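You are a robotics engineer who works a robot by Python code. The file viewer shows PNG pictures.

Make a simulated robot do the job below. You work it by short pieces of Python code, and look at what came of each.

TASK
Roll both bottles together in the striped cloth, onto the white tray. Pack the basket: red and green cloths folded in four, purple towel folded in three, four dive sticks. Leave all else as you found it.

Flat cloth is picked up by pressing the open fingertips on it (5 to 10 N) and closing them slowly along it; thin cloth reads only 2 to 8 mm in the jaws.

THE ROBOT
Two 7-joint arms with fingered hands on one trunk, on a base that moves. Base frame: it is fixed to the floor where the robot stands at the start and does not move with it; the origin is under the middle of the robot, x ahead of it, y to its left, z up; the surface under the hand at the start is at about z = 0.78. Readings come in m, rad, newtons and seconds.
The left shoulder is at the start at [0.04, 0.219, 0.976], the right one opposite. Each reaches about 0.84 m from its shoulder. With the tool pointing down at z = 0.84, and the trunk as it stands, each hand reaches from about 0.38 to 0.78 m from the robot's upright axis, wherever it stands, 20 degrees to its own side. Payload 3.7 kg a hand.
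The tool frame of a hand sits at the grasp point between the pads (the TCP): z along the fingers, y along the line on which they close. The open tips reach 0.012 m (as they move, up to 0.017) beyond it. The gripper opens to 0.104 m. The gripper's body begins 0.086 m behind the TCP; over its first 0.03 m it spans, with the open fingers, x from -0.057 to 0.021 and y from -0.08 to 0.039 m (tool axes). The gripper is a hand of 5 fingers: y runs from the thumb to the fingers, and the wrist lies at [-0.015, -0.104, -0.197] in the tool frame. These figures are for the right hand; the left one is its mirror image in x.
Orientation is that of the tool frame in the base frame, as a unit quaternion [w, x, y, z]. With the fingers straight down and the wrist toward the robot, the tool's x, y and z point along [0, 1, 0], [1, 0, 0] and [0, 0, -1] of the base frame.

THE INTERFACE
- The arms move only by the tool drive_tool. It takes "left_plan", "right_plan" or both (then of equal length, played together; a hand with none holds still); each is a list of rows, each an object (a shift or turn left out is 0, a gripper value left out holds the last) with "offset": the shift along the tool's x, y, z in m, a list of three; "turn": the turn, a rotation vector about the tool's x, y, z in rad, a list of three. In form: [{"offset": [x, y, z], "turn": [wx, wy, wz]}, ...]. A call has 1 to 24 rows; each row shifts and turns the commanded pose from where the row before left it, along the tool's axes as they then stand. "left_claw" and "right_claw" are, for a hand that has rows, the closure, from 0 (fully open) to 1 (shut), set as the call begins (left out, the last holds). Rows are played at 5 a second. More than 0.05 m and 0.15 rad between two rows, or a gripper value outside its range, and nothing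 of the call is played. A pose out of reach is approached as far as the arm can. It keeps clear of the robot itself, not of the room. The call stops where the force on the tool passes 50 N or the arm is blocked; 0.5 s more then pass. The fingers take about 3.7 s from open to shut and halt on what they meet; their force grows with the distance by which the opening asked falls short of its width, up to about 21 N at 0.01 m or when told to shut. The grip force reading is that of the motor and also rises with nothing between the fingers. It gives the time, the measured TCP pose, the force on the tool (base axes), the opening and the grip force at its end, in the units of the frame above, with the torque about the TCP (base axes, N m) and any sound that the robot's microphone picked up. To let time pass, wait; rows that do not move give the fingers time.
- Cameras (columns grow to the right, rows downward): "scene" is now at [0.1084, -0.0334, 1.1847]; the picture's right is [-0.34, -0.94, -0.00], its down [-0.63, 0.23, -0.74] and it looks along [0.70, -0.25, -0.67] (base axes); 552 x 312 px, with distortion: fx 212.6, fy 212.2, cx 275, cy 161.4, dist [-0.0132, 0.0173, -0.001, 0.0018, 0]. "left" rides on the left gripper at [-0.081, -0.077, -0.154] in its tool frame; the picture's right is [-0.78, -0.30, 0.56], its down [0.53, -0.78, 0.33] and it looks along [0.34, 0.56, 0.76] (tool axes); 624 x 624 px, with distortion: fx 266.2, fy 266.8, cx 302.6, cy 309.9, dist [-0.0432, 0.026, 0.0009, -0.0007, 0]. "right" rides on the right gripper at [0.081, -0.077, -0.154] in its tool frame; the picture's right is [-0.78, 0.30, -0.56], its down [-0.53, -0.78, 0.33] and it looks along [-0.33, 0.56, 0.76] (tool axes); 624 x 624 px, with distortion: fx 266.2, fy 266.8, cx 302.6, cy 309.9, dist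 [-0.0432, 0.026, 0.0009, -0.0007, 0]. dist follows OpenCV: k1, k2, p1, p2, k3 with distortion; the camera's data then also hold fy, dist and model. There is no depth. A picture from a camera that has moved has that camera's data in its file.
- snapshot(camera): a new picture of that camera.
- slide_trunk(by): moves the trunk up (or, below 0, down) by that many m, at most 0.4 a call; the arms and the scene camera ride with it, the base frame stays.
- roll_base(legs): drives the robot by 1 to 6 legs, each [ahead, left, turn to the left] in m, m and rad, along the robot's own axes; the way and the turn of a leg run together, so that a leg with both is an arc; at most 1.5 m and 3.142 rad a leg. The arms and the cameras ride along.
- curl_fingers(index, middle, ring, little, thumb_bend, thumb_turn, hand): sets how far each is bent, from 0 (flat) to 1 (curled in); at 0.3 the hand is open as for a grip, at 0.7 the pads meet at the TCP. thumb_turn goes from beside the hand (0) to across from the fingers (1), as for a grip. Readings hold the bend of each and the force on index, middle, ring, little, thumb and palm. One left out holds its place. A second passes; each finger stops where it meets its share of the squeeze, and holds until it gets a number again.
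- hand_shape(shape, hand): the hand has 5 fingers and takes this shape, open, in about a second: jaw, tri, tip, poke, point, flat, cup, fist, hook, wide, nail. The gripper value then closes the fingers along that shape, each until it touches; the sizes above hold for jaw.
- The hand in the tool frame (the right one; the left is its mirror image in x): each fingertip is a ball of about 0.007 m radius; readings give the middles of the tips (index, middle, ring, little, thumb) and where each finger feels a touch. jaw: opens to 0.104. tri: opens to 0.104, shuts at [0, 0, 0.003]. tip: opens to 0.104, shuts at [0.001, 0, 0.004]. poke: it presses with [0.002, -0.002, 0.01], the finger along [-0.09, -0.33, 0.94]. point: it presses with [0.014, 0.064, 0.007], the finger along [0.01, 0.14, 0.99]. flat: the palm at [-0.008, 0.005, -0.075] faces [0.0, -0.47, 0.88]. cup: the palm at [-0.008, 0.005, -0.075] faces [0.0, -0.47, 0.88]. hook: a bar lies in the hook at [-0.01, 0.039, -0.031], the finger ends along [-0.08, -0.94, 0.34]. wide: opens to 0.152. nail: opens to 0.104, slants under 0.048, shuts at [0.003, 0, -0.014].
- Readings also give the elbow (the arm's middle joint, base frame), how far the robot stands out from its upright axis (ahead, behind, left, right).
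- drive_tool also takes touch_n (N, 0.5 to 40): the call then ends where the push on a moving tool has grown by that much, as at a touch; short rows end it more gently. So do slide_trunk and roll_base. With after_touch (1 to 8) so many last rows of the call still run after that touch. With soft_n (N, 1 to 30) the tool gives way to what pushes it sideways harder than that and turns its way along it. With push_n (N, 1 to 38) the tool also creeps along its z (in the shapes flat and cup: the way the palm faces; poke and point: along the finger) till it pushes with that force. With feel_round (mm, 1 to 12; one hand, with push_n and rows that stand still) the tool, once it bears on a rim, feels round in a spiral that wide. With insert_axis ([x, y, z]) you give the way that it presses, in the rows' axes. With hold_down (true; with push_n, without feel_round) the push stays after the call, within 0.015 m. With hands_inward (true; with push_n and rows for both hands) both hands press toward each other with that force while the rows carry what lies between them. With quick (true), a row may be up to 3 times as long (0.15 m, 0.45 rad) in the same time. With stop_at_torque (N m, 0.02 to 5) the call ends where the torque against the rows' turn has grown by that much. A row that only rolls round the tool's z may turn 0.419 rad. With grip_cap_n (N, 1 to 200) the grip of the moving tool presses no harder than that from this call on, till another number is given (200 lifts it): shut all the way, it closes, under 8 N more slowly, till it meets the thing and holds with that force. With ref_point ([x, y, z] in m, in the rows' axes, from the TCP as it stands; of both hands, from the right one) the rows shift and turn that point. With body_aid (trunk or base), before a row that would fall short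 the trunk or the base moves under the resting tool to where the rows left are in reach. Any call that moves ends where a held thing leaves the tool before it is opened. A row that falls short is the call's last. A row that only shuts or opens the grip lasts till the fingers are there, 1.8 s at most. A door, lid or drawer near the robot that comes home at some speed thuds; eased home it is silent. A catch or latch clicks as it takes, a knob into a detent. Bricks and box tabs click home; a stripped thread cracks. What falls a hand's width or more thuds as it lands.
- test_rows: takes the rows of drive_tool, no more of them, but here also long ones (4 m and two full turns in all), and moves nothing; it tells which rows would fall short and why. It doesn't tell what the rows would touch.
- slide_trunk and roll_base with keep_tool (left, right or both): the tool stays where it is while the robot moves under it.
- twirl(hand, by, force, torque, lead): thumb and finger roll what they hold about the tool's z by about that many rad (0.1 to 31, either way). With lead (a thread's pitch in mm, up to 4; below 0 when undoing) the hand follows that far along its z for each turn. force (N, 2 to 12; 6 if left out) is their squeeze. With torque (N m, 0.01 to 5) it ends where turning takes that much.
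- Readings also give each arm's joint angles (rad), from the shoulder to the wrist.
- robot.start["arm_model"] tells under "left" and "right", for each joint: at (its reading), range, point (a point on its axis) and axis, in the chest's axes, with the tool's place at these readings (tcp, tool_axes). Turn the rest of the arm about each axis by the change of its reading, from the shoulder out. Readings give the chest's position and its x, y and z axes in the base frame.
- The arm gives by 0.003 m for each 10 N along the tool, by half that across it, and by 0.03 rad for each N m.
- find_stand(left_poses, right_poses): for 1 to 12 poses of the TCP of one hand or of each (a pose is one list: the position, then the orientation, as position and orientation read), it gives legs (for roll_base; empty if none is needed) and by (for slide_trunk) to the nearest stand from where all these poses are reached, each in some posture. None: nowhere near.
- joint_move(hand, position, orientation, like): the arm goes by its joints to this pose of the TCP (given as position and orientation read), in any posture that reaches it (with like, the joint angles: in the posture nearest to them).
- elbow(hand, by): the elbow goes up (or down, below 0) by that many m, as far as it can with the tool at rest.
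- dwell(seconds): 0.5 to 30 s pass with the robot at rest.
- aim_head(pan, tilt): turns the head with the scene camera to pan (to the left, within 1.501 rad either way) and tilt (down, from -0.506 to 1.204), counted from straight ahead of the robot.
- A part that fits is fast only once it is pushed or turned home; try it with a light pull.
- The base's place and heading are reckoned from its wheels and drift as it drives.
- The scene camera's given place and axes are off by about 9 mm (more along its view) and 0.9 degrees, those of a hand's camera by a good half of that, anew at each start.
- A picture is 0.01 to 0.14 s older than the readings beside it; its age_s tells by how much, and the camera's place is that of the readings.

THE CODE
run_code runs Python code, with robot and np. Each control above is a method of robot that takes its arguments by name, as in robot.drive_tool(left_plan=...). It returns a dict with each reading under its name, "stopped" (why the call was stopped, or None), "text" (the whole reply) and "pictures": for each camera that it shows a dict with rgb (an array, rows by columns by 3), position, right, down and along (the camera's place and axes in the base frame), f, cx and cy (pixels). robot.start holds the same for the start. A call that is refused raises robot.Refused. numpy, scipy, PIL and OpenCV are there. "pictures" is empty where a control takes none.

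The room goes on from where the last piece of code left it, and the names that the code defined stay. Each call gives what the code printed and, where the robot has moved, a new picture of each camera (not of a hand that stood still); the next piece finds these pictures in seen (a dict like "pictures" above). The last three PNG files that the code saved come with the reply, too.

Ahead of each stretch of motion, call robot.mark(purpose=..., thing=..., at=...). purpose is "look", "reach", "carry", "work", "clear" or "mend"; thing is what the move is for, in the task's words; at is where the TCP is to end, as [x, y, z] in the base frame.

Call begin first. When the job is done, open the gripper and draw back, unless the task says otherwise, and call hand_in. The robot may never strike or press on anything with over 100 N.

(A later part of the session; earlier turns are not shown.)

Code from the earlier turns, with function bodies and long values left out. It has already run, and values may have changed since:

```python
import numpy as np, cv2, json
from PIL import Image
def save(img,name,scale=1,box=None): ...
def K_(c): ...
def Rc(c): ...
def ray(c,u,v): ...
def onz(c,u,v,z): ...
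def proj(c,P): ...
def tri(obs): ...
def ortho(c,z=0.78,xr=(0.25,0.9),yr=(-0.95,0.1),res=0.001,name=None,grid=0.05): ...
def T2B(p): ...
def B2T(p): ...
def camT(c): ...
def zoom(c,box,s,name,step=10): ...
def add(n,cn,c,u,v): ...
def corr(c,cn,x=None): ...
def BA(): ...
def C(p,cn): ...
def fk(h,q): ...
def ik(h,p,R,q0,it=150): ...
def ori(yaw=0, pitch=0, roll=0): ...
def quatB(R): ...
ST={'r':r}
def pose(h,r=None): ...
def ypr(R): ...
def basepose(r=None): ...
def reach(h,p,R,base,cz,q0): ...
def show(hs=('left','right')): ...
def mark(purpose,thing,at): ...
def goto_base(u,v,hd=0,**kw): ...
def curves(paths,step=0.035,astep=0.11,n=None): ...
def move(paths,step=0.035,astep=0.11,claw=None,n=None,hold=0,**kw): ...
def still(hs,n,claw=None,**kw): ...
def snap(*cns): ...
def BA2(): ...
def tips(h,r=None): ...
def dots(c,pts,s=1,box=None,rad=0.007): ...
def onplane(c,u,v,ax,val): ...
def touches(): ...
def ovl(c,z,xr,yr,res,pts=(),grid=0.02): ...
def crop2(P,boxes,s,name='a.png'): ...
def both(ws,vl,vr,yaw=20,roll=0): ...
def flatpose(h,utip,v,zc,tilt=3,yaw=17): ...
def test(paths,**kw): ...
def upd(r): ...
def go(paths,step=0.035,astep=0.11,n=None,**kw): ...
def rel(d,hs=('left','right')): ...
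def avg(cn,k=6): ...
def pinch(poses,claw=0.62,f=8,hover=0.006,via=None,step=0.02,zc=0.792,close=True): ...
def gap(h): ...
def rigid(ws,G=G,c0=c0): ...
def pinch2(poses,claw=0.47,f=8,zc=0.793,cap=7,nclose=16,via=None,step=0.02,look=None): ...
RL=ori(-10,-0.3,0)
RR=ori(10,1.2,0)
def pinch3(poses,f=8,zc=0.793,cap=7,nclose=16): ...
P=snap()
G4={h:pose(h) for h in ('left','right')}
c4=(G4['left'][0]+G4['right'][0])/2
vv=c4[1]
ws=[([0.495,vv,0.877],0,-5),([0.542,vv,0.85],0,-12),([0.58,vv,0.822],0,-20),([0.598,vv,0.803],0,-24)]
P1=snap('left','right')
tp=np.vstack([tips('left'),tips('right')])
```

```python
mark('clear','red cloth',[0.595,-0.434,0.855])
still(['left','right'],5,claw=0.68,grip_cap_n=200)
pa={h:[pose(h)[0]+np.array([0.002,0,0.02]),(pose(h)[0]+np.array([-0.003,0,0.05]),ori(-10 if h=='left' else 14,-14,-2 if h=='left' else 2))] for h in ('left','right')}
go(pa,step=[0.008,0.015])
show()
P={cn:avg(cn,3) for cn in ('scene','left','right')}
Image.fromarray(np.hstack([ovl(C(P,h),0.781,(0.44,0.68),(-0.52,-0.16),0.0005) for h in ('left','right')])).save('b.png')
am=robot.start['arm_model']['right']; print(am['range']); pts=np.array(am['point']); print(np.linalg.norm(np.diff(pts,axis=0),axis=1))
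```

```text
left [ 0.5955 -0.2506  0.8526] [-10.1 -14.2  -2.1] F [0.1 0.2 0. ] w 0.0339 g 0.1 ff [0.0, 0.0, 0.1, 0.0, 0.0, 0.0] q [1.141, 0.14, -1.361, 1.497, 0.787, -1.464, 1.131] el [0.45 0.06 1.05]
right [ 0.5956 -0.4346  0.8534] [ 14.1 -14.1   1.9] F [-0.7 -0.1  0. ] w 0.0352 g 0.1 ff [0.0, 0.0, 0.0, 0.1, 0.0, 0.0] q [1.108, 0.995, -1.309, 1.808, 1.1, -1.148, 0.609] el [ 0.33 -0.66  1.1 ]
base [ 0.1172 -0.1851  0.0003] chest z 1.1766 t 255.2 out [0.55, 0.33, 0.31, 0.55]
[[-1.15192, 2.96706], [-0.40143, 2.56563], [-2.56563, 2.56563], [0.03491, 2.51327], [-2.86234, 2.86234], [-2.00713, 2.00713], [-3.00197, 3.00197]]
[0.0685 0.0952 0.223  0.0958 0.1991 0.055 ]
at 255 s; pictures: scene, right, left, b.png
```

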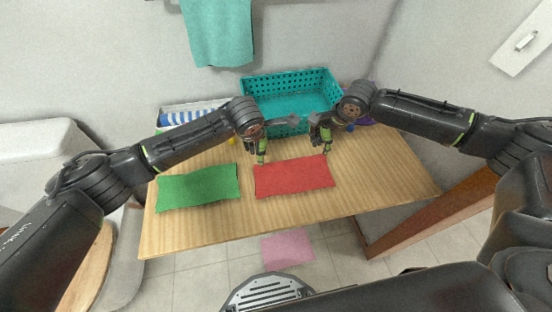

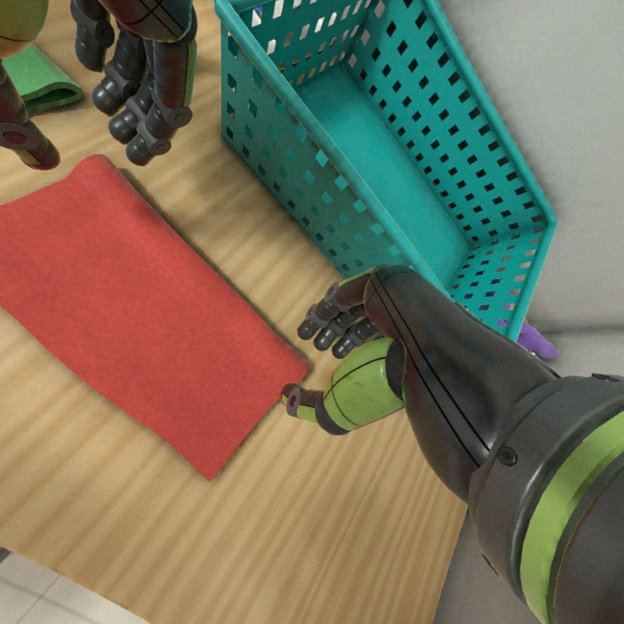

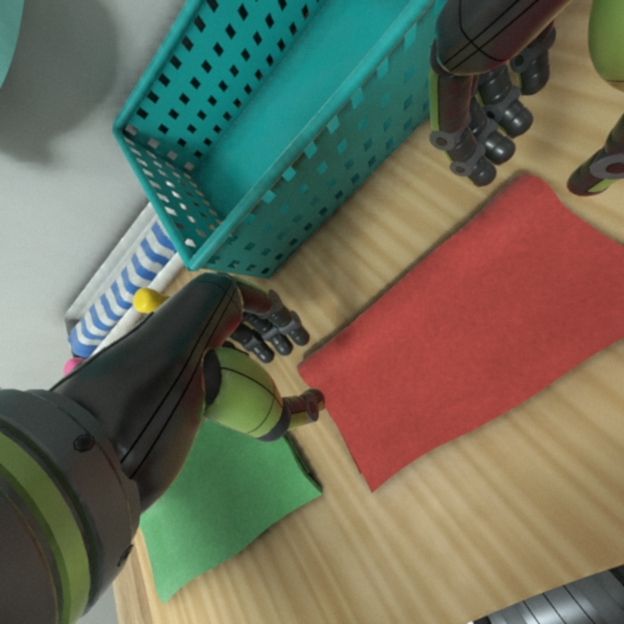

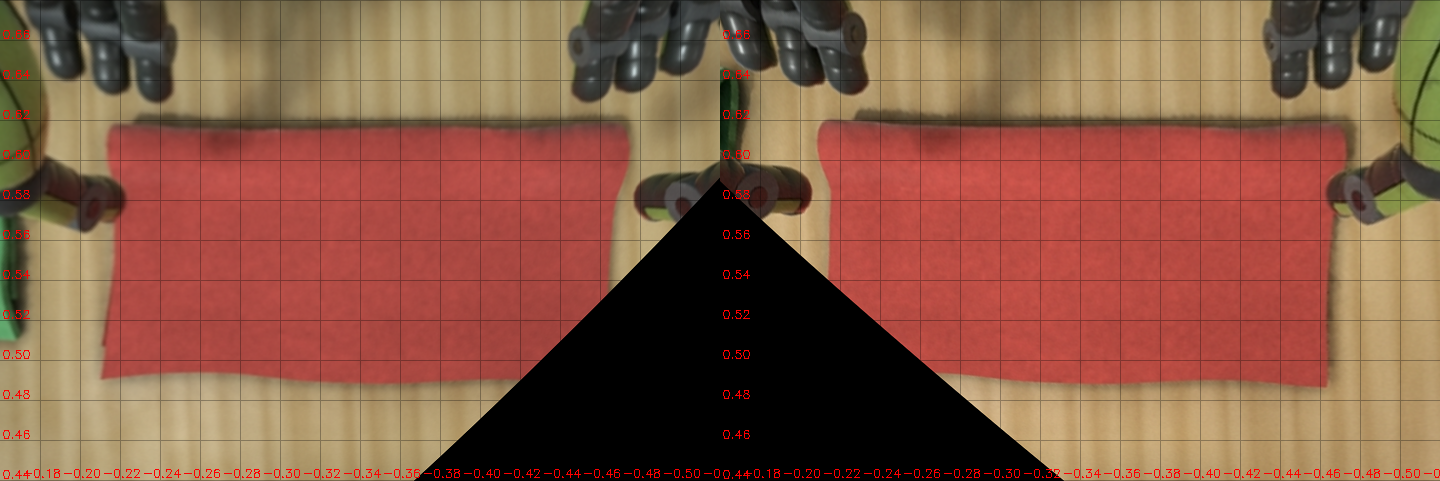

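```python
q0=ST['r']['right_joint angles']
for bu,cz in [(0.117,1.176),(0.117,1.09),(0.132,1.09),(0.132,1.176)]:
  for v in (-0.487,-0.33):
    out=[]
    for pit in (-10,0,8):
        best=None
        for u in np.arange(0.90,0.76,-0.005):
            q,e,el,wr=reach('right',[u,v,0.812],ori(0,pit,0),[bu,-0.185,0],cz,q0)
            if e<0.001 and q[3]>0.25: best=(pit,round(u,3),np.round(q[3],2),el.round(2)); break
        out.append(best)
    print(bu,cz,v,out)
q,e,el,wr=reach('right',[0.555,-0.3525,0.795],ori(90,1.2,0),basepose(),1.176,q0); print(np.round(q,2),e,el,wr)
q,e,el,wr=reach('right',[0.555,-0.3525,0.795],ori(90,1.2,0),basepose(),1.09,q0); print(np.round(q,2),e,el,wr)
q,e,el,wr=reach('right',[0.575,-0.056,0.795],ori(90,1.2,0),basepose(),1.176,q0); print(np.round(q,2),e,el,wr)
print(ST['r']['text'])
```

```text
0.117 1.176 -0.487 [(-10, np.float64(0.805), np.float64(0.34), array([ 0.45, -0.48,  1.09])), (0, np.float64(0.835), np.float64(0.39), array([ 0.45, -0.49,  1.08])), (8, np.float64(0.86), np.float64(0.27), array([ 0.45, -0.47,  1.07]))]
0.117 1.176 -0.33 [(-10, np.float64(0.81), np.float64(0.36), array([ 0.46, -0.41,  1.09])), (0, np.float64(0.84), np.float64(0.4), array([ 0.46, -0.41,  1.08])), (8, np.float64(0.865), np.float64(0.3), array([ 0.46, -0.4 ,  1.07]))]
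0.117 1.09 -0.487 [(-10, np.float64(0.82), np.float64(0.37), array([ 0.46, -0.49,  1.05])), (0, np.float64(0.855), np.float64(0.34), array([ 0.46, -0.48,  1.04])), (8, np.float64(0.88), np.float64(0.31), array([ 0.46, -0.48,  1.03]))]
0.117 1.09 -0.33 [(-10, np.float64(0.825), np.float64(0.38), array([ 0.47, -0.41,  1.04])), (0, np.float64(0.86), np.float64(0.35), array([ 0.47, -0.4 ,  1.04])), (8, np.float64(0.885), np.float64(0.32), array([ 0.47, -0.4 ,  1.03]))]
0.132 1.09 -0.487 [(-10, np.float64(0.835), np.float64(0.37), array([ 0.47, -0.49,  1.05])), (0, np.float64(0.87), np.float64(0.34), array([ 0.47, -0.48,  1.04])), (8, np.float64(0.895), np.float64(0.31), array([ 0.47, -0.48,  1.03]))]
0.132 1.09 -0.33 [(-10, np.float64(0.84), np.float64(0.38), array([ 0.49, -0.41,  1.04])), (0, np.float64(0.875), np.float64(0.35), array([ 0.48, -0.4 ,  1.04])), (8, np.float64(0.9), np.float64(0.32), array([ 0.48, -0.4 ,  1.03]))]
0.132 1.176 -0.487 [(-10, np.float64(0.82), np.float64(0.34), array([ 0.47, -0.48,  1.09])), (0, np.float64(0.85), np.float64(0.39), array([ 0.46, -0.49,  1.08])), (8, np.float64(0.875), np.float64(0.27), array([ 0.46, -0.47,  1.07]))]
0.132 1.176 -0.33 [(-10, np.float64(0.825), np.float64(0.36), array([ 0.48, -0.41,  1.09])), (0, np.float64(0.855), np.float64(0.4), array([ 0.47, -0.41,  1.08])), (8, np.float64(0.88), np.float64(0.3), array([ 0.47, -0.4 ,  1.07]))]
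[ 0.98  0.87 -1.34  1.58  1.8  -0.97 -1.11] 5.972986383398259e-05 [ 0.342  -0.6324  1.0596] [ 0.5701 -0.4612  0.99  ]
[ 1.11  0.93 -1.26  1.71  1.83 -1.11 -0.96] 5.373106135013924e-06 [ 0.3424 -0.6457  1.0052] [ 0.5701 -0.4611  0.99  ]
[ 1.1   0.1  -1.47  1.18  1.5  -0.87 -0.64] 2.7537695367478917e-05 [ 0.4411 -0.4132  1.0363] [ 0.59   -0.1646  0.99  ]
clock: 255.2
left_position: [0.5392, -0.3559, 0.8526]
left_orientation: [-0.091, 0.815, 0.566, -0.085]
left_wrist_force: [0.1, 0.2, 0.0]
left_wrist_torque: [-0.03, 0.02, -0.01]
left_width: 0.0339
left_grip_force: 0.1
left_shape: jaw
left_bend: [0.57, 0.57, 0.57, 0.57, 0.56, 1.0]
left_finger forces: [0.0, 0.0, 0.1, 0.0, 0.0, 0.0]
left_fingertips: [[-0.0053, 0.0233, 0.0039], [0.011, 0.024, 0.0036], [0.0278, 0.0243, -0.0003], [0.0417, 0.0267, -0.0118], [-0.0003, -0.0258, 0.0028]]
left_joint angles: [1.141, 0.14, -1.361, 1.497, 0.787, -1.464, 1.131]
left_elbow: [0.4493, -0.0249, 1.0491]
right_position: [0.5055, -0.5367, 0.8534]
right_orientation: [-0.096, 0.681, 0.721, -0.078]
right_wrist_force: [-0.7, 0.0, 0.0]
right_wrist_torque: [-0.01, -0.09, 0.01]
right_width: 0.0352
right_grip_force: 0.1
right_shape: jaw
right_bend: [0.57, 0.57, 0.57, 0.57, 0.56, 1.0]
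right_finger forces: [0.0, 0.0, 0.0, 0.1, 0.0, 0.0]
right_fingertips: [[0.0061, 0.0244, 0.0034], [-0.0107, 0.0238, 0.0035], [-0.027, 0.024, -0.0003], [-0.042, 0.026, -0.0118], [0.0008, -0.0244, 0.0026]]
right_joint angles: [1.108, 0.995, -1.309, 1.808, 1.1, -1.148, 0.609]
right_elbow: [0.201, -0.7091, 1.097]
left joints allow a turn about the tool's z of: [1.92, -1.396]
right joints allow a turn about the tool's z of: [2.967, -2.269]
trunk travel left (down, up): [-0.414, 0.058]
robot x, y, heading: [0.0811, -0.2035, -0.185]
stands out: [0.55, 0.33, 0.31, 0.55]
chest position: [0.0825, -0.2064, 1.1766]
chest axes: [[0.983, -0.1837, -0.0025], [0.1837, 0.983, 0.0016], [0.0022, -0.0021, 1.0]]
head pan, tilt: [-0.199, 0.949]
at 255 s; pictures: none, as the robot has not moved
```

```python
mark('reach','red cloth',[0.555,-0.352,0.795])
R90=ori(90,1.2,0)
pa={'right':[([0.575,-0.41,0.86],ori(45,-5,1)),([0.556,-0.357,0.835],ori(87,1.2,0)),([0.555,-0.352,0.815],R90)],
    'left':[([0.56,-0.09,0.90],ori(-10,-4,0)),([0.52,0.11,0.975],ori(-10,8,0)),([0.51,0.15,0.99],ori(-10,10,0))]}
go(pa,step=[0.04,0.04,0.025],astep=0.13,claw={'right':0.44,'left':None})
show()
P={cn:avg(cn,3) for cn in ('scene','right')}
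Image.fromarray(np.hstack([ovl(C(P,h),0.781,(0.44,0.68),(-0.52,-0.16),0.0005,tips('right')) for h in ('right','scene')])).save('b.png')
```

```text
left [0.5096 0.1496 0.9902] [-10.2  10.1  -0.1] F [-0.2  0.3 -0.3] w 0.0339 g 0.1 ff [0.0, 0.0, 0.1, 0.0, 0.0, 0.0] q [1.052, 1.728, -1.141, 2.365, 1.058, -0.759, 0.724] el [0.13 0.35 1.2 ]
right [ 0.5544 -0.3523  0.8146] [89.9  1.1  0.2] F [-0.1 -0.2 -0.1] w 0.0565 g 0.1 ff [0.0, 0.1, 0.0, 0.0, 0.0, 0.1] q [1.005, 0.885, -1.312, 1.627, 1.789, -1.007, -1.059] el [ 0.34 -0.64  1.07]
base [ 0.1172 -0.1851  0.0003] chest z 1.177 t 258.9 out [0.51, 0.33, 0.6, 0.52]
at 259 s; pictures: scene, right, left, b.png
```

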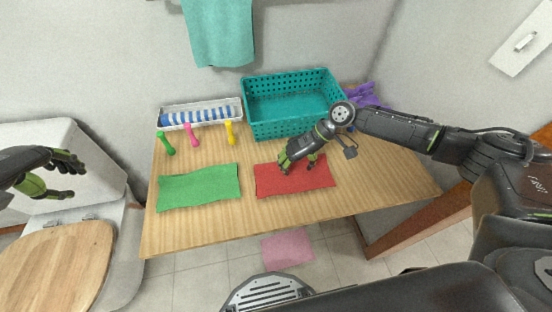

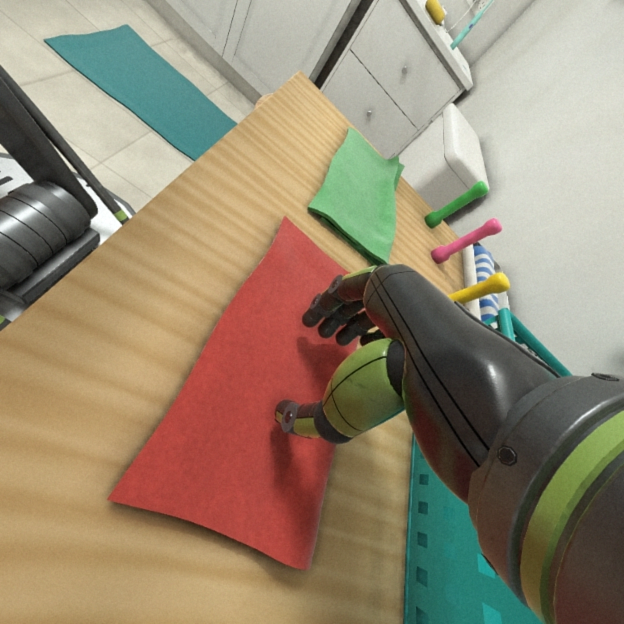

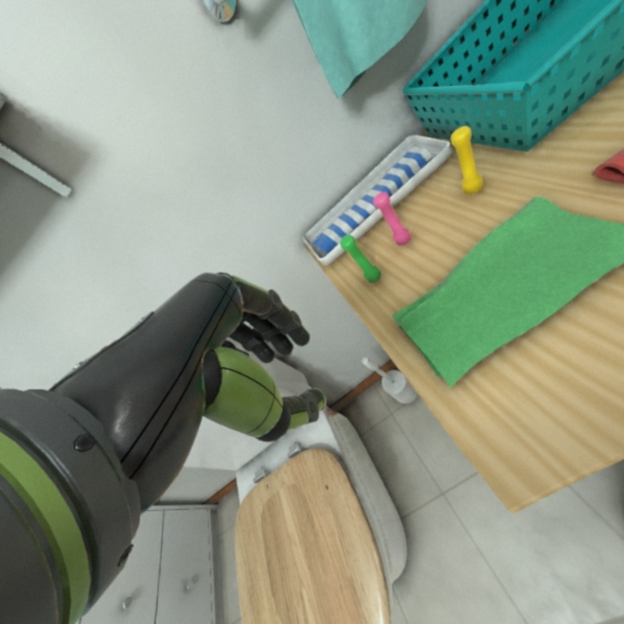

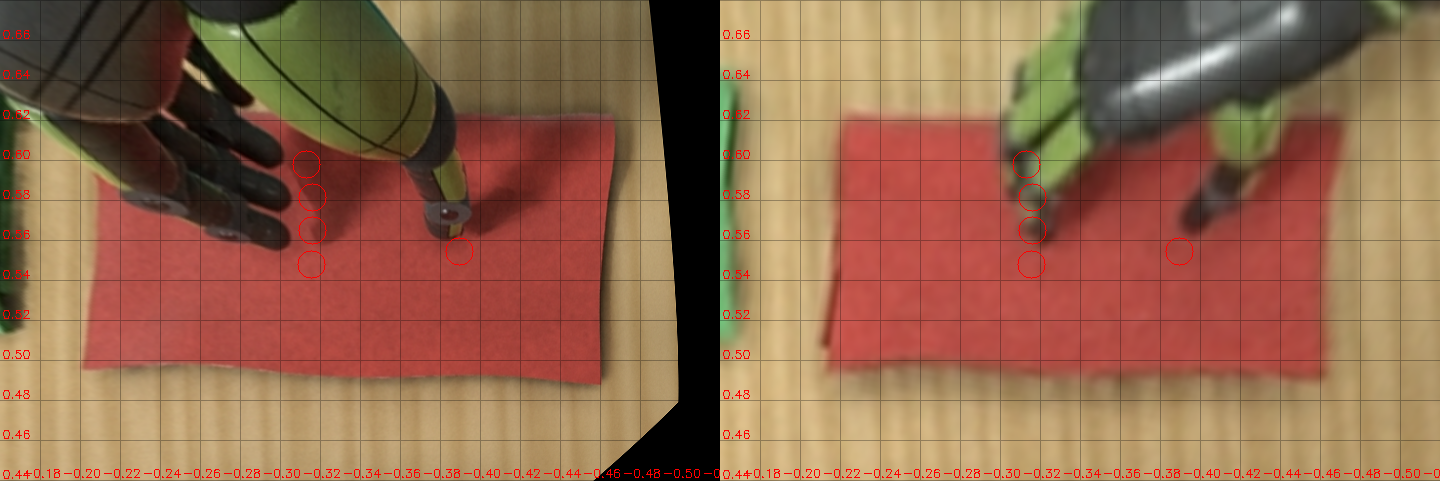

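```python
assert np.linalg.norm(pose('right')[0]-[0.5544,-0.3523,0.8146])<0.003, pose('right')[0]
mark('work','red cloth, second fold',[0.556,-0.35,0.797])
pinch3({'right':(0.556,-0.350,R90)},zc=0.798,f=8,nclose=17)
P=snap('scene','right')
crop2(P,[('right',(80,180,440,600)),('scene',(230,120,370,230))],2,'a.png')
```

```text
right pressed [ 0.5559 -0.3498  0.7975] [-1.4 -0.8  8.2] 0.0596
right closed [ 0.5569 -0.3501  0.7981] [-0.8 -0.1  7.8] w 0.0024 g 6.8 gap 0.0243
at 267 s; pictures: scene, right, a.png
```

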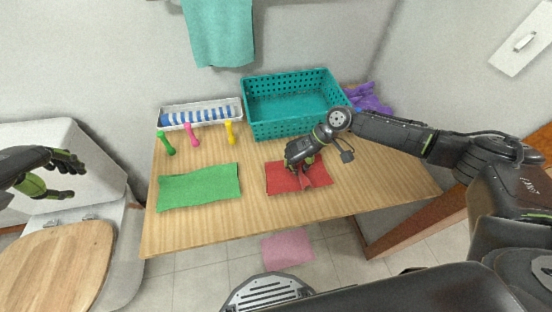

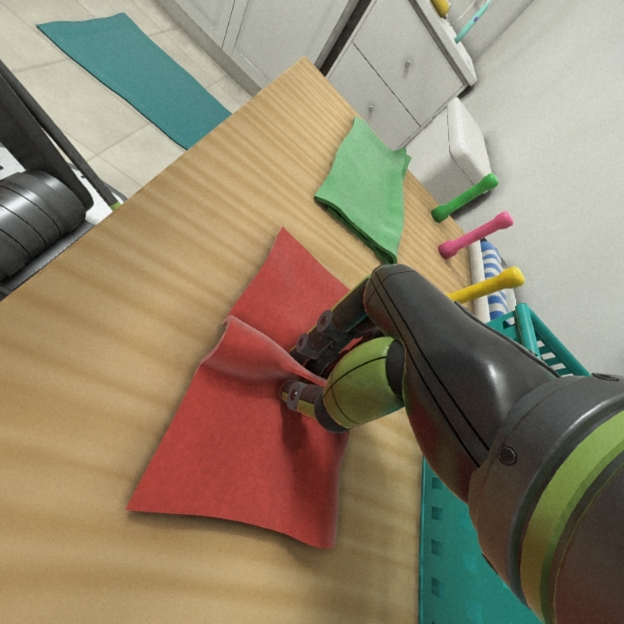

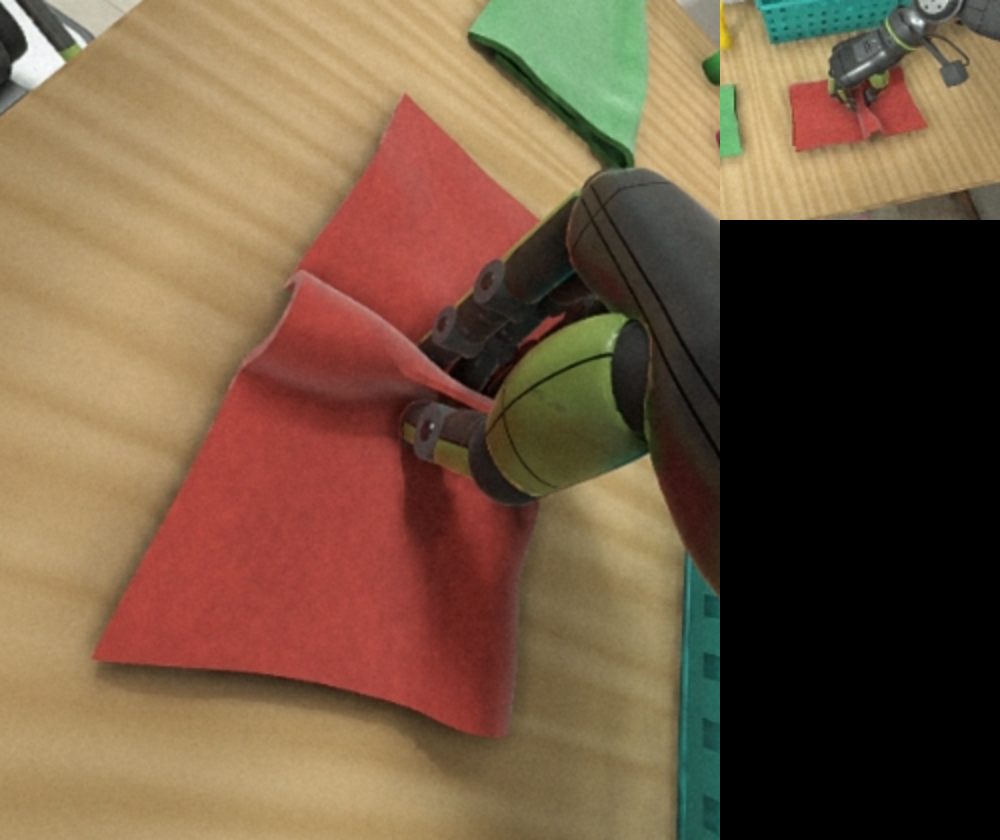

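```python
Pa={cn:avg(cn,4) for cn in ('scene','right')}
Image.fromarray(np.hstack([ovl(C(Pa,h),0.783,(0.44,0.68),(-0.52,-0.16),0.0005,tips('right')) for h in ('right','scene')])).save('b.png')
go({'right':[[0.557,-0.35,0.83],[0.557,-0.35,0.865]]},step=[0.01,0.014],grip_cap_n=12)
show(['right']); print(gap('right'))
P={cn:avg(cn,4) for cn in ('scene','right','left')}
a=np.array(Image.fromarray(P['right']['rgb'].astype(np.uint8)).crop((120,220,440,560)).resize((640,680),Image.BICUBIC))
b=np.array(Image.fromarray(P['scene']['rgb'].astype(np.uint8)).crop((250,120,350,226)).resize((640,680),Image.BICUBIC))
Image.fromarray(np.hstack([a,b])).save('a.png')
```

```text
right [ 0.5567 -0.351   0.8604] [89.9  1.1 -0.2] F [-0.2 -0.1 -0.4] w 0.0 g 12.1 ff [0.0, 0.0, 0.0, 0.0, 0.0, 0.1] q [1.065, 0.911, -1.264, 1.696, 1.791, -1.08, -0.976] el [ 0.34 -0.64  1.08]
base [ 0.1172 -0.1851  0.0003] chest z 1.177 t 269.1 out [0.51, 0.33, 0.6, 0.53]
0.0215
at 269 s; pictures: scene, right, b.png, a.png
```

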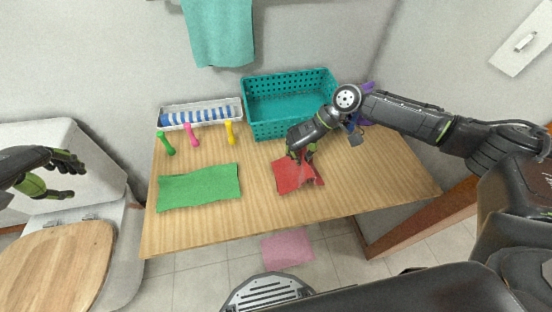

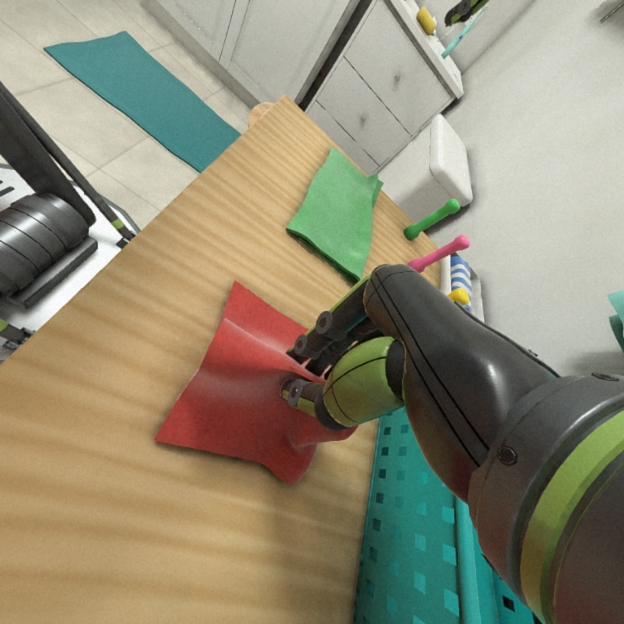

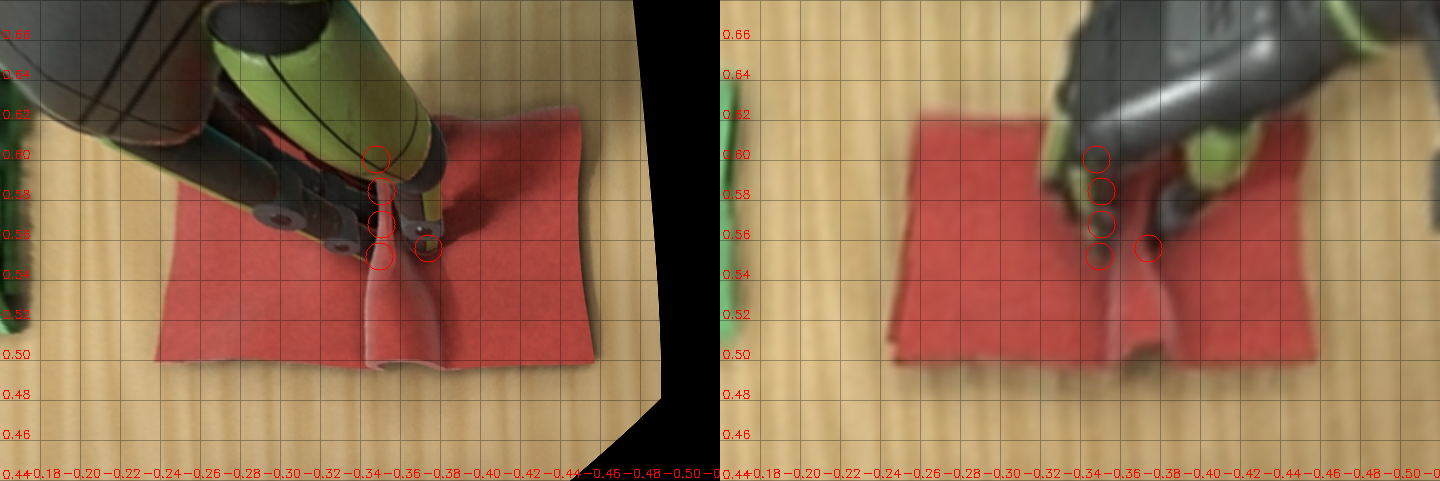

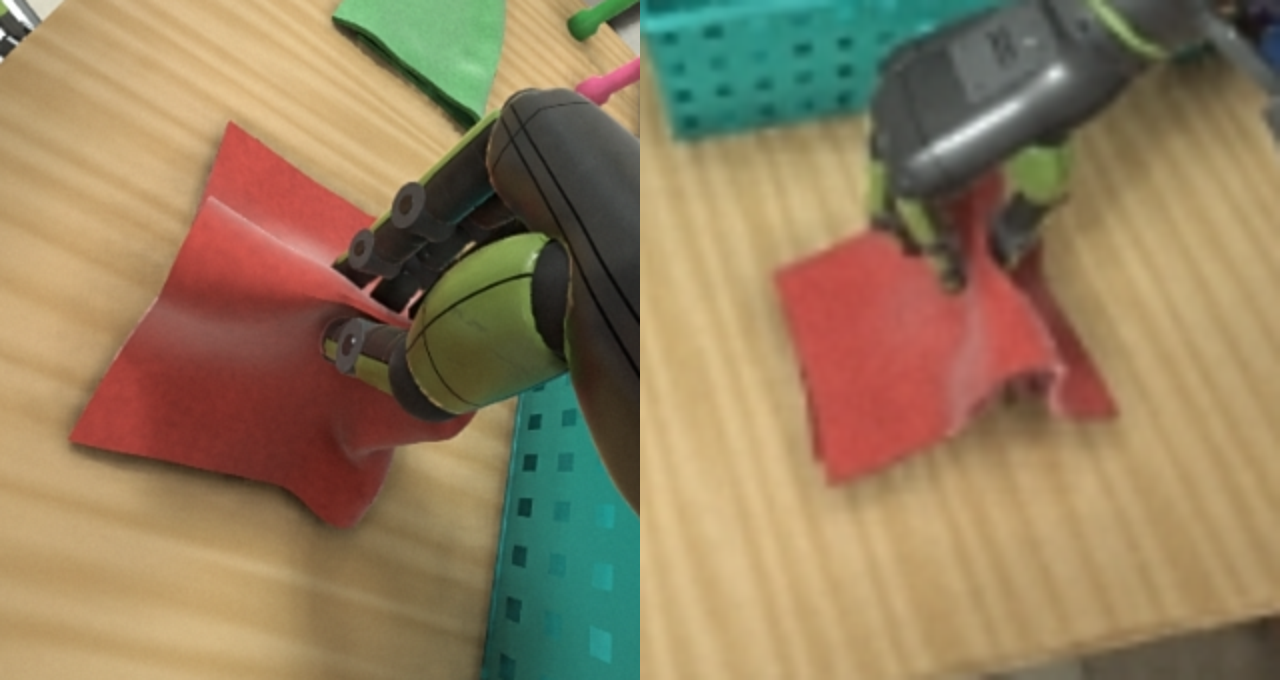

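```python
mark('carry','red cloth',[0.865,-0.487,0.812])
go({'right':[[0.557,-0.352,0.90],([0.57,-0.365,0.945],ori(82,1,0))]},step=[0.016,0.02])
show(['right']); print(gap('right'))
P={cn:avg(cn,4) for cn in ('scene','right','left')}
def big(c,box,H=680):
    im=Image.fromarray(np.asarray(c['rgb']).astype(np.uint8)).crop(box); return np.array(im.resize((int(im.width*H/im.height),H),Image.BICUBIC))
def around(c,p,r):
    uv=proj(c,[p])[0]; d=(np.array(p)-c['position'])@c['along']; k=int(c['f']*r/d); return (int(uv[0])-k,int(uv[1])-k,int(uv[0])+k,int(uv[1])+k)
def views(P,p,r=0.12,name='a.png',H=600):
    Image.fromarray(np.hstack([big(P[cn],around(C(P,cn),p,r),H) for cn in P])).save(name)
p=pose('right')[0]
views({k:P[k] for k in ('right','scene')},p-[0,0,0.05],0.11)
```

```text
right [ 0.5704 -0.3652  0.9454] [82.4  0.9  0.4] F [-0.3 -0.2 -0.9] w 0.0 g 11.9 ff [0.0, 0.0, 0.1, 0.0, 0.0, 0.1] q [1.222, 0.97, -1.216, 1.751, 1.84, -1.171, -0.771] el [ 0.34 -0.66  1.12]
base [ 0.1172 -0.1851  0.0003] chest z 1.1771 t 270.8 out [0.52, 0.33, 0.6, 0.54]
0.0221
at 271 s; pictures: scene, right, a.png
```

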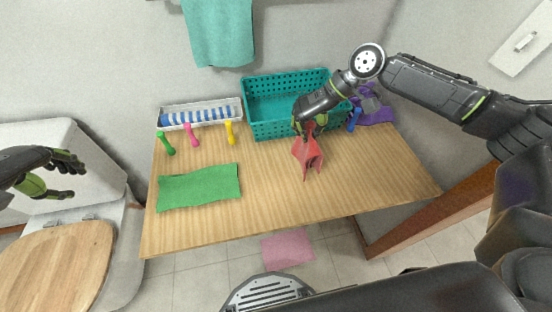

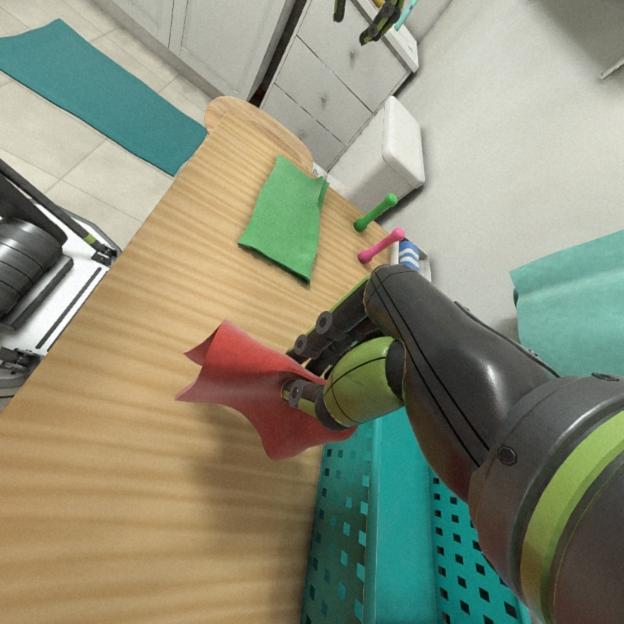

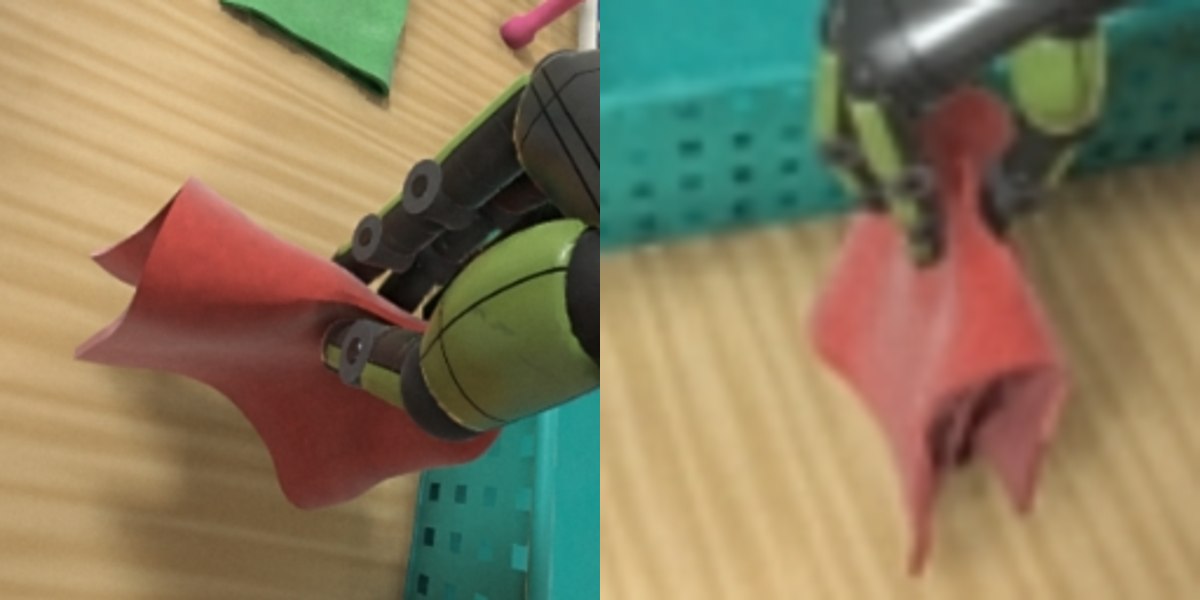

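```python
P={cn:avg(cn,10) for cn in ('scene','right','left')}
cs,cr,cl=C(P,'scene'),C(P,'right'),C(P,'left')
zoom(cs,(280,110,340,190),12,'a.png',step=5)
print(proj(cl,[pose('right')[0]]))
print('finger side near',tri([(cr,182.5,353),(cs,304,181)]))
print('thumb side near',tri([(cr,176,399),(cs,319,173)]))
print('arch',tri([(cr,224,320),(cs,312,155)]))
print(tips('right'))
```

```text
[[-1000. -1000.]]
finger side near (array([ 0.5029, -0.3576,  0.825 ]), [7.327957640117266e-05, 7.327957640135369e-05])
thumb side near (array([ 0.511 , -0.4021,  0.8434]), [0.0008855926867516601, 0.0008855926867518189])
arch (array([ 0.5057, -0.3641,  0.9472]), [0.0005638333792816695, 0.000563833379281576])
[[ 0.5618 -0.3651  0.9428]
 [ 0.5824 -0.3667  0.9417]
 [ 0.5976 -0.3692  0.9439]
 [ 0.6137 -0.3691  0.9582]
 [ 0.5677 -0.3876  0.942 ]]
at 272 s; pictures: a.png
```

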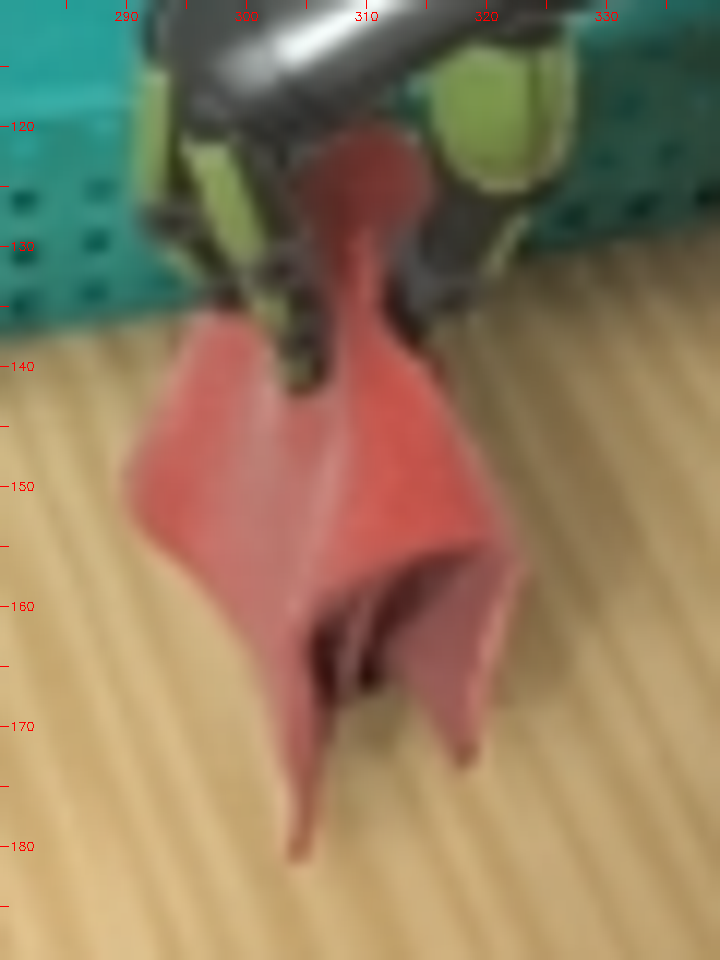

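```python
go({'right':[([0.60,-0.40,1.01],ori(58,0,0)),([0.69,-0.46,1.033],ori(20,0,0)),([0.768,-0.485,1.03],ori(0,0,0))]},step=0.03,astep=0.11)
P=snap('scene','right')
save(P['scene']['rgb'],'b.png',4,box=(220,40,400,170))
upd(robot.slide_trunk(by=-0.105))
show(); print(gap('right'))
P={cn:avg(cn,4) for cn in ('scene','right')}
views({k:P[k] for k in ('right','scene')},pose('right')[0]-[0,0,0.05],0.16)
```

```text
left [0.5089 0.1499 0.8852] [-10.2  10.1  -0.1] F [ 0.2  0.6 -0.2] w 0.0339 g 0.0 ff [0.0, 0.0, 0.0, 0.0, 0.0, 0.0] q [1.059, 1.73, -1.148, 2.365, 1.058, -0.761, 0.723] el [0.13 0.35 1.09]
right [ 0.7667 -0.4859  0.9258] [-0.1  0.4 -0.2] F [ 0.1 -0.3 -0.4] w 0.0 g 11.9 ff [0.0, 0.0, 0.0, 0.0, 0.1, 0.1] q [1.515, 0.778, -1.299, 1.271, 1.155, -1.201, 0.501] el [ 0.4  -0.61  1.06]
base [ 0.1172 -0.1851  0.0003] chest z 1.0716 t 277.8 out [0.69, 0.39, 0.6, 0.5]
0.0221
at 278 s; pictures: scene, right, left, b.png, a.png
```

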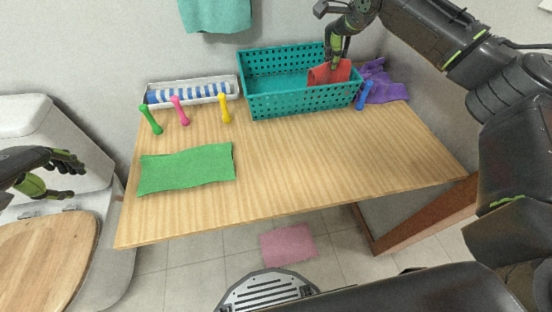

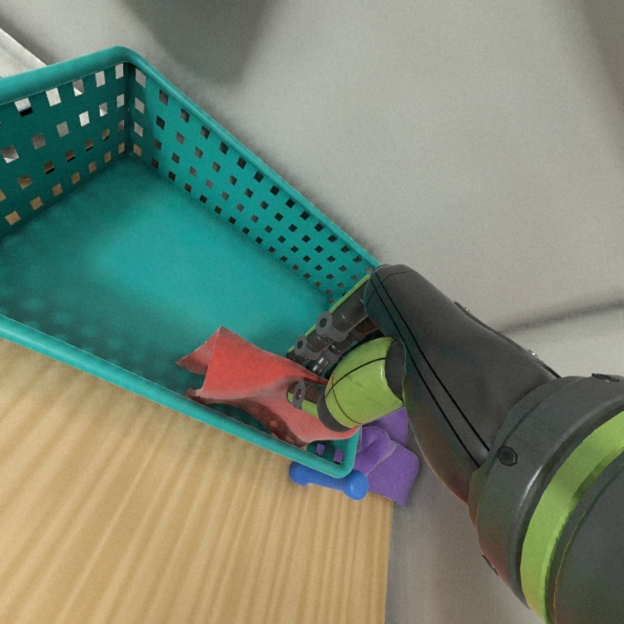

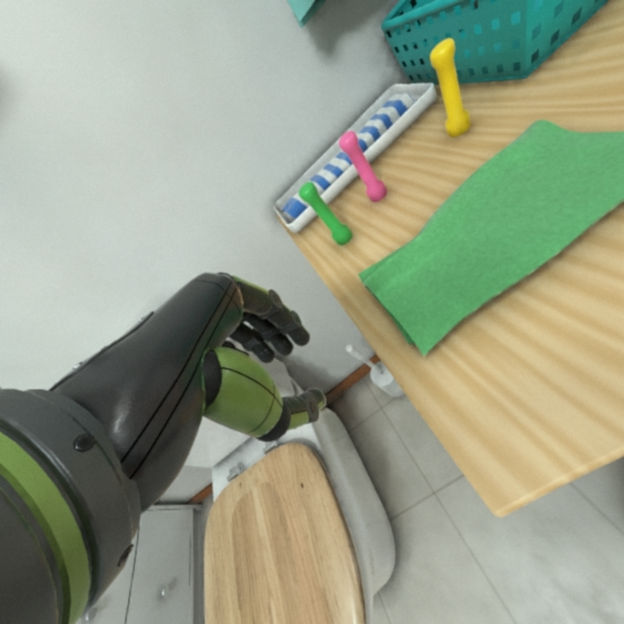

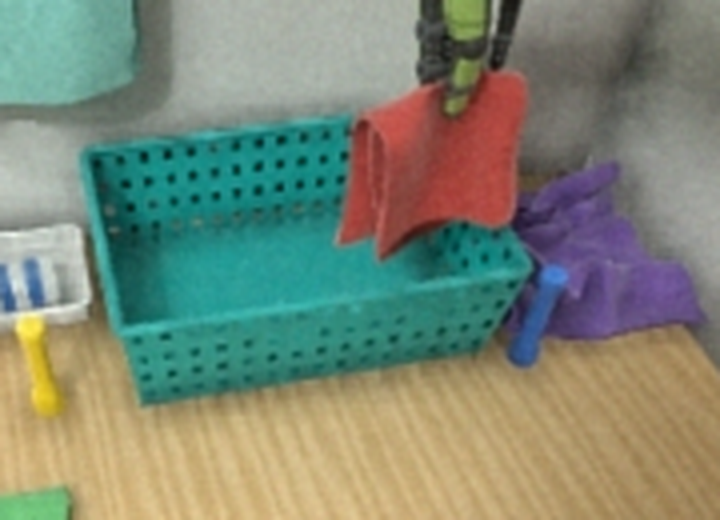

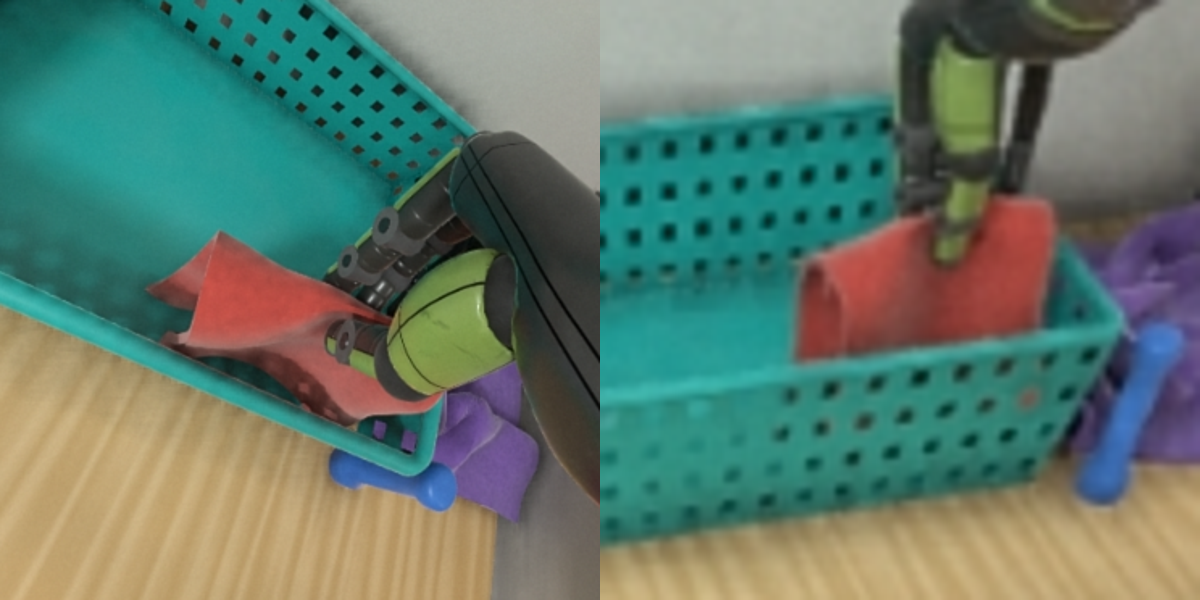

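```python
cr=C(P,'right')
print(onz(cr,130,152,0.78),onz(cr,128,55,0.886),onz(cr,347,468,0.886),onz(cr,325,300,0.78))
mark('work','red cloth, second fold',[0.863,-0.485,0.814])
v=-0.485
lay=[([0.769,v,0.898],ori(0,0,0)),([0.79,v,0.884],ori(0,0,0)),([0.825,v,0.868],ori(0,0,0)),([0.852,v,0.842],ori(0,1,0)),([0.863,v,0.816],ori(0,3,0))]
go({'right':lay},step=[0.014,0.011,0.011,0.011,0.009])
show(['right']); print(gap('right'))
P={cn:avg(cn,4) for cn in ('scene','right')}
views({k:P[k] for k in ('right','scene')},pose('right')[0]-[0.04,0,0.02],0.16)
ortho(C(P,'right'),z=0.787,xr=(0.70,0.98),yr=(-0.6,-0.22),res=0.0005,grid=0.02,name='b.png')
```

```text
[ 0.959  -0.2406  0.78  ] [ 0.9582 -0.2345  0.886 ] [ 0.7191 -0.5798  0.886 ] [ 0.9499 -0.5667  0.78  ]
right [ 0.8627 -0.4838  0.8151] [0.  2.6 0.1] F [-0.4  0.3  0.9] w 0.0 g 11.7 ff [0.1, 0.0, 0.0, 0.0, 0.0, 0.0] q [1.389, 0.372, -1.234, 0.469, 1.196, -0.848, 0.094] el [ 0.46 -0.5   1.02]
base [ 0.1172 -0.1851  0.0003] chest z 1.0717 t 281.4 out [0.79, 0.39, 0.6, 0.38]
0.0222
at 281 s; pictures: scene, right, a.png, b.png
```

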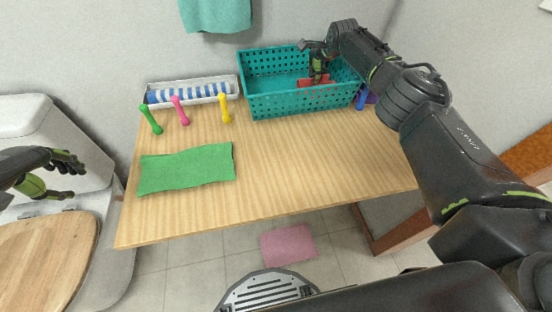

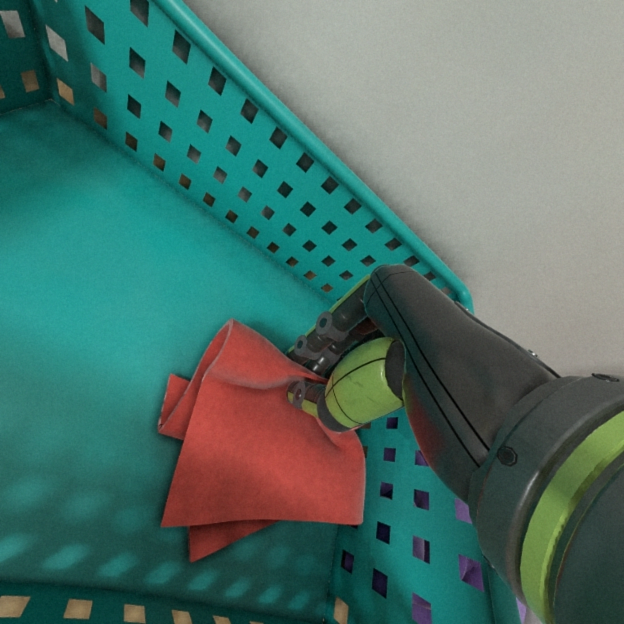

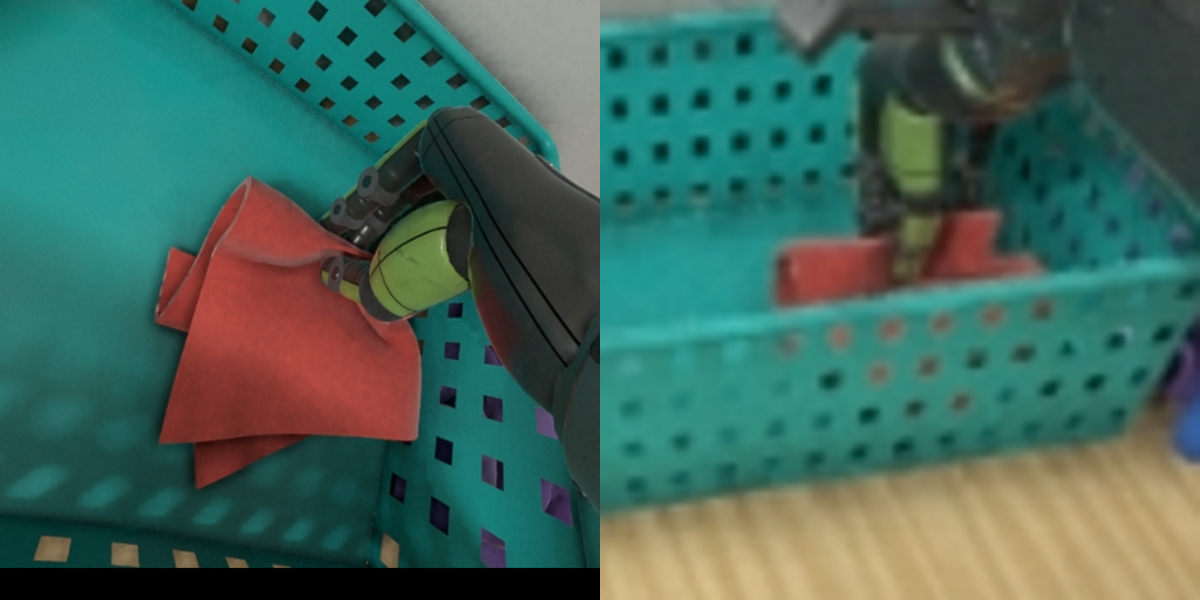

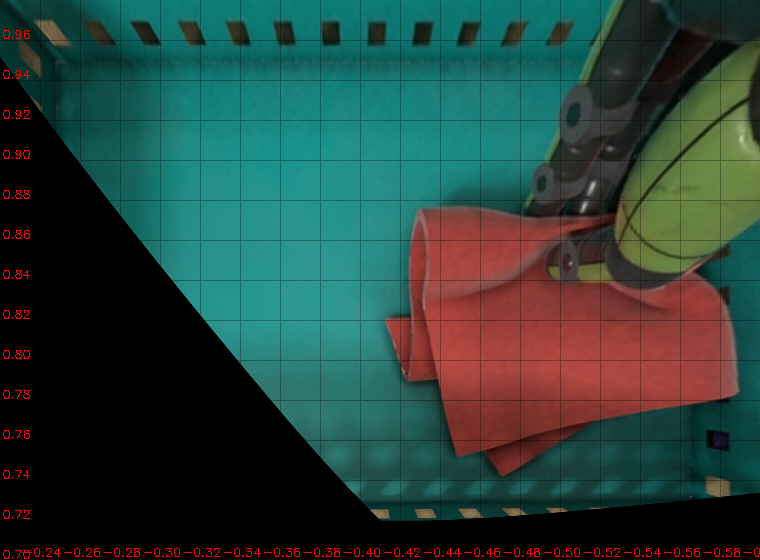

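```python
mark('mend','red cloth',[0.772,-0.475,0.915])
v=-0.475
go({'right':[([0.85,-0.481,0.87],ori(0,1,0)),([0.82,-0.477,0.915],ori(0,0,0)),([0.772,v,0.917],ori(0,0,0))]},step=[0.016,0.016,0.014],hold=1)
show(['right']); print(gap('right'))
P={cn:avg(cn,4) for cn in ('scene','right')}
views({k:P[k] for k in ('right','scene')},pose('right')[0]-[0.0,0,0.05],0.12)
```

```text
right [ 0.7713 -0.4754  0.9158] [0.  0.3 0.2] F [-0.5  0.2 -0.5] w 0.0 g 12.4 ff [0.0, 0.0, 0.1, 0.1, 0.0, 0.1] q [1.489, 0.752, -1.285, 1.257, 1.136, -1.19, 0.511] el [ 0.4  -0.61  1.06]
base [ 0.1172 -0.1851  0.0003] chest z 1.0716 t 284.4 out [0.7, 0.39, 0.6, 0.49]
0.0222
at 284 s; pictures: scene, right, a.png
```

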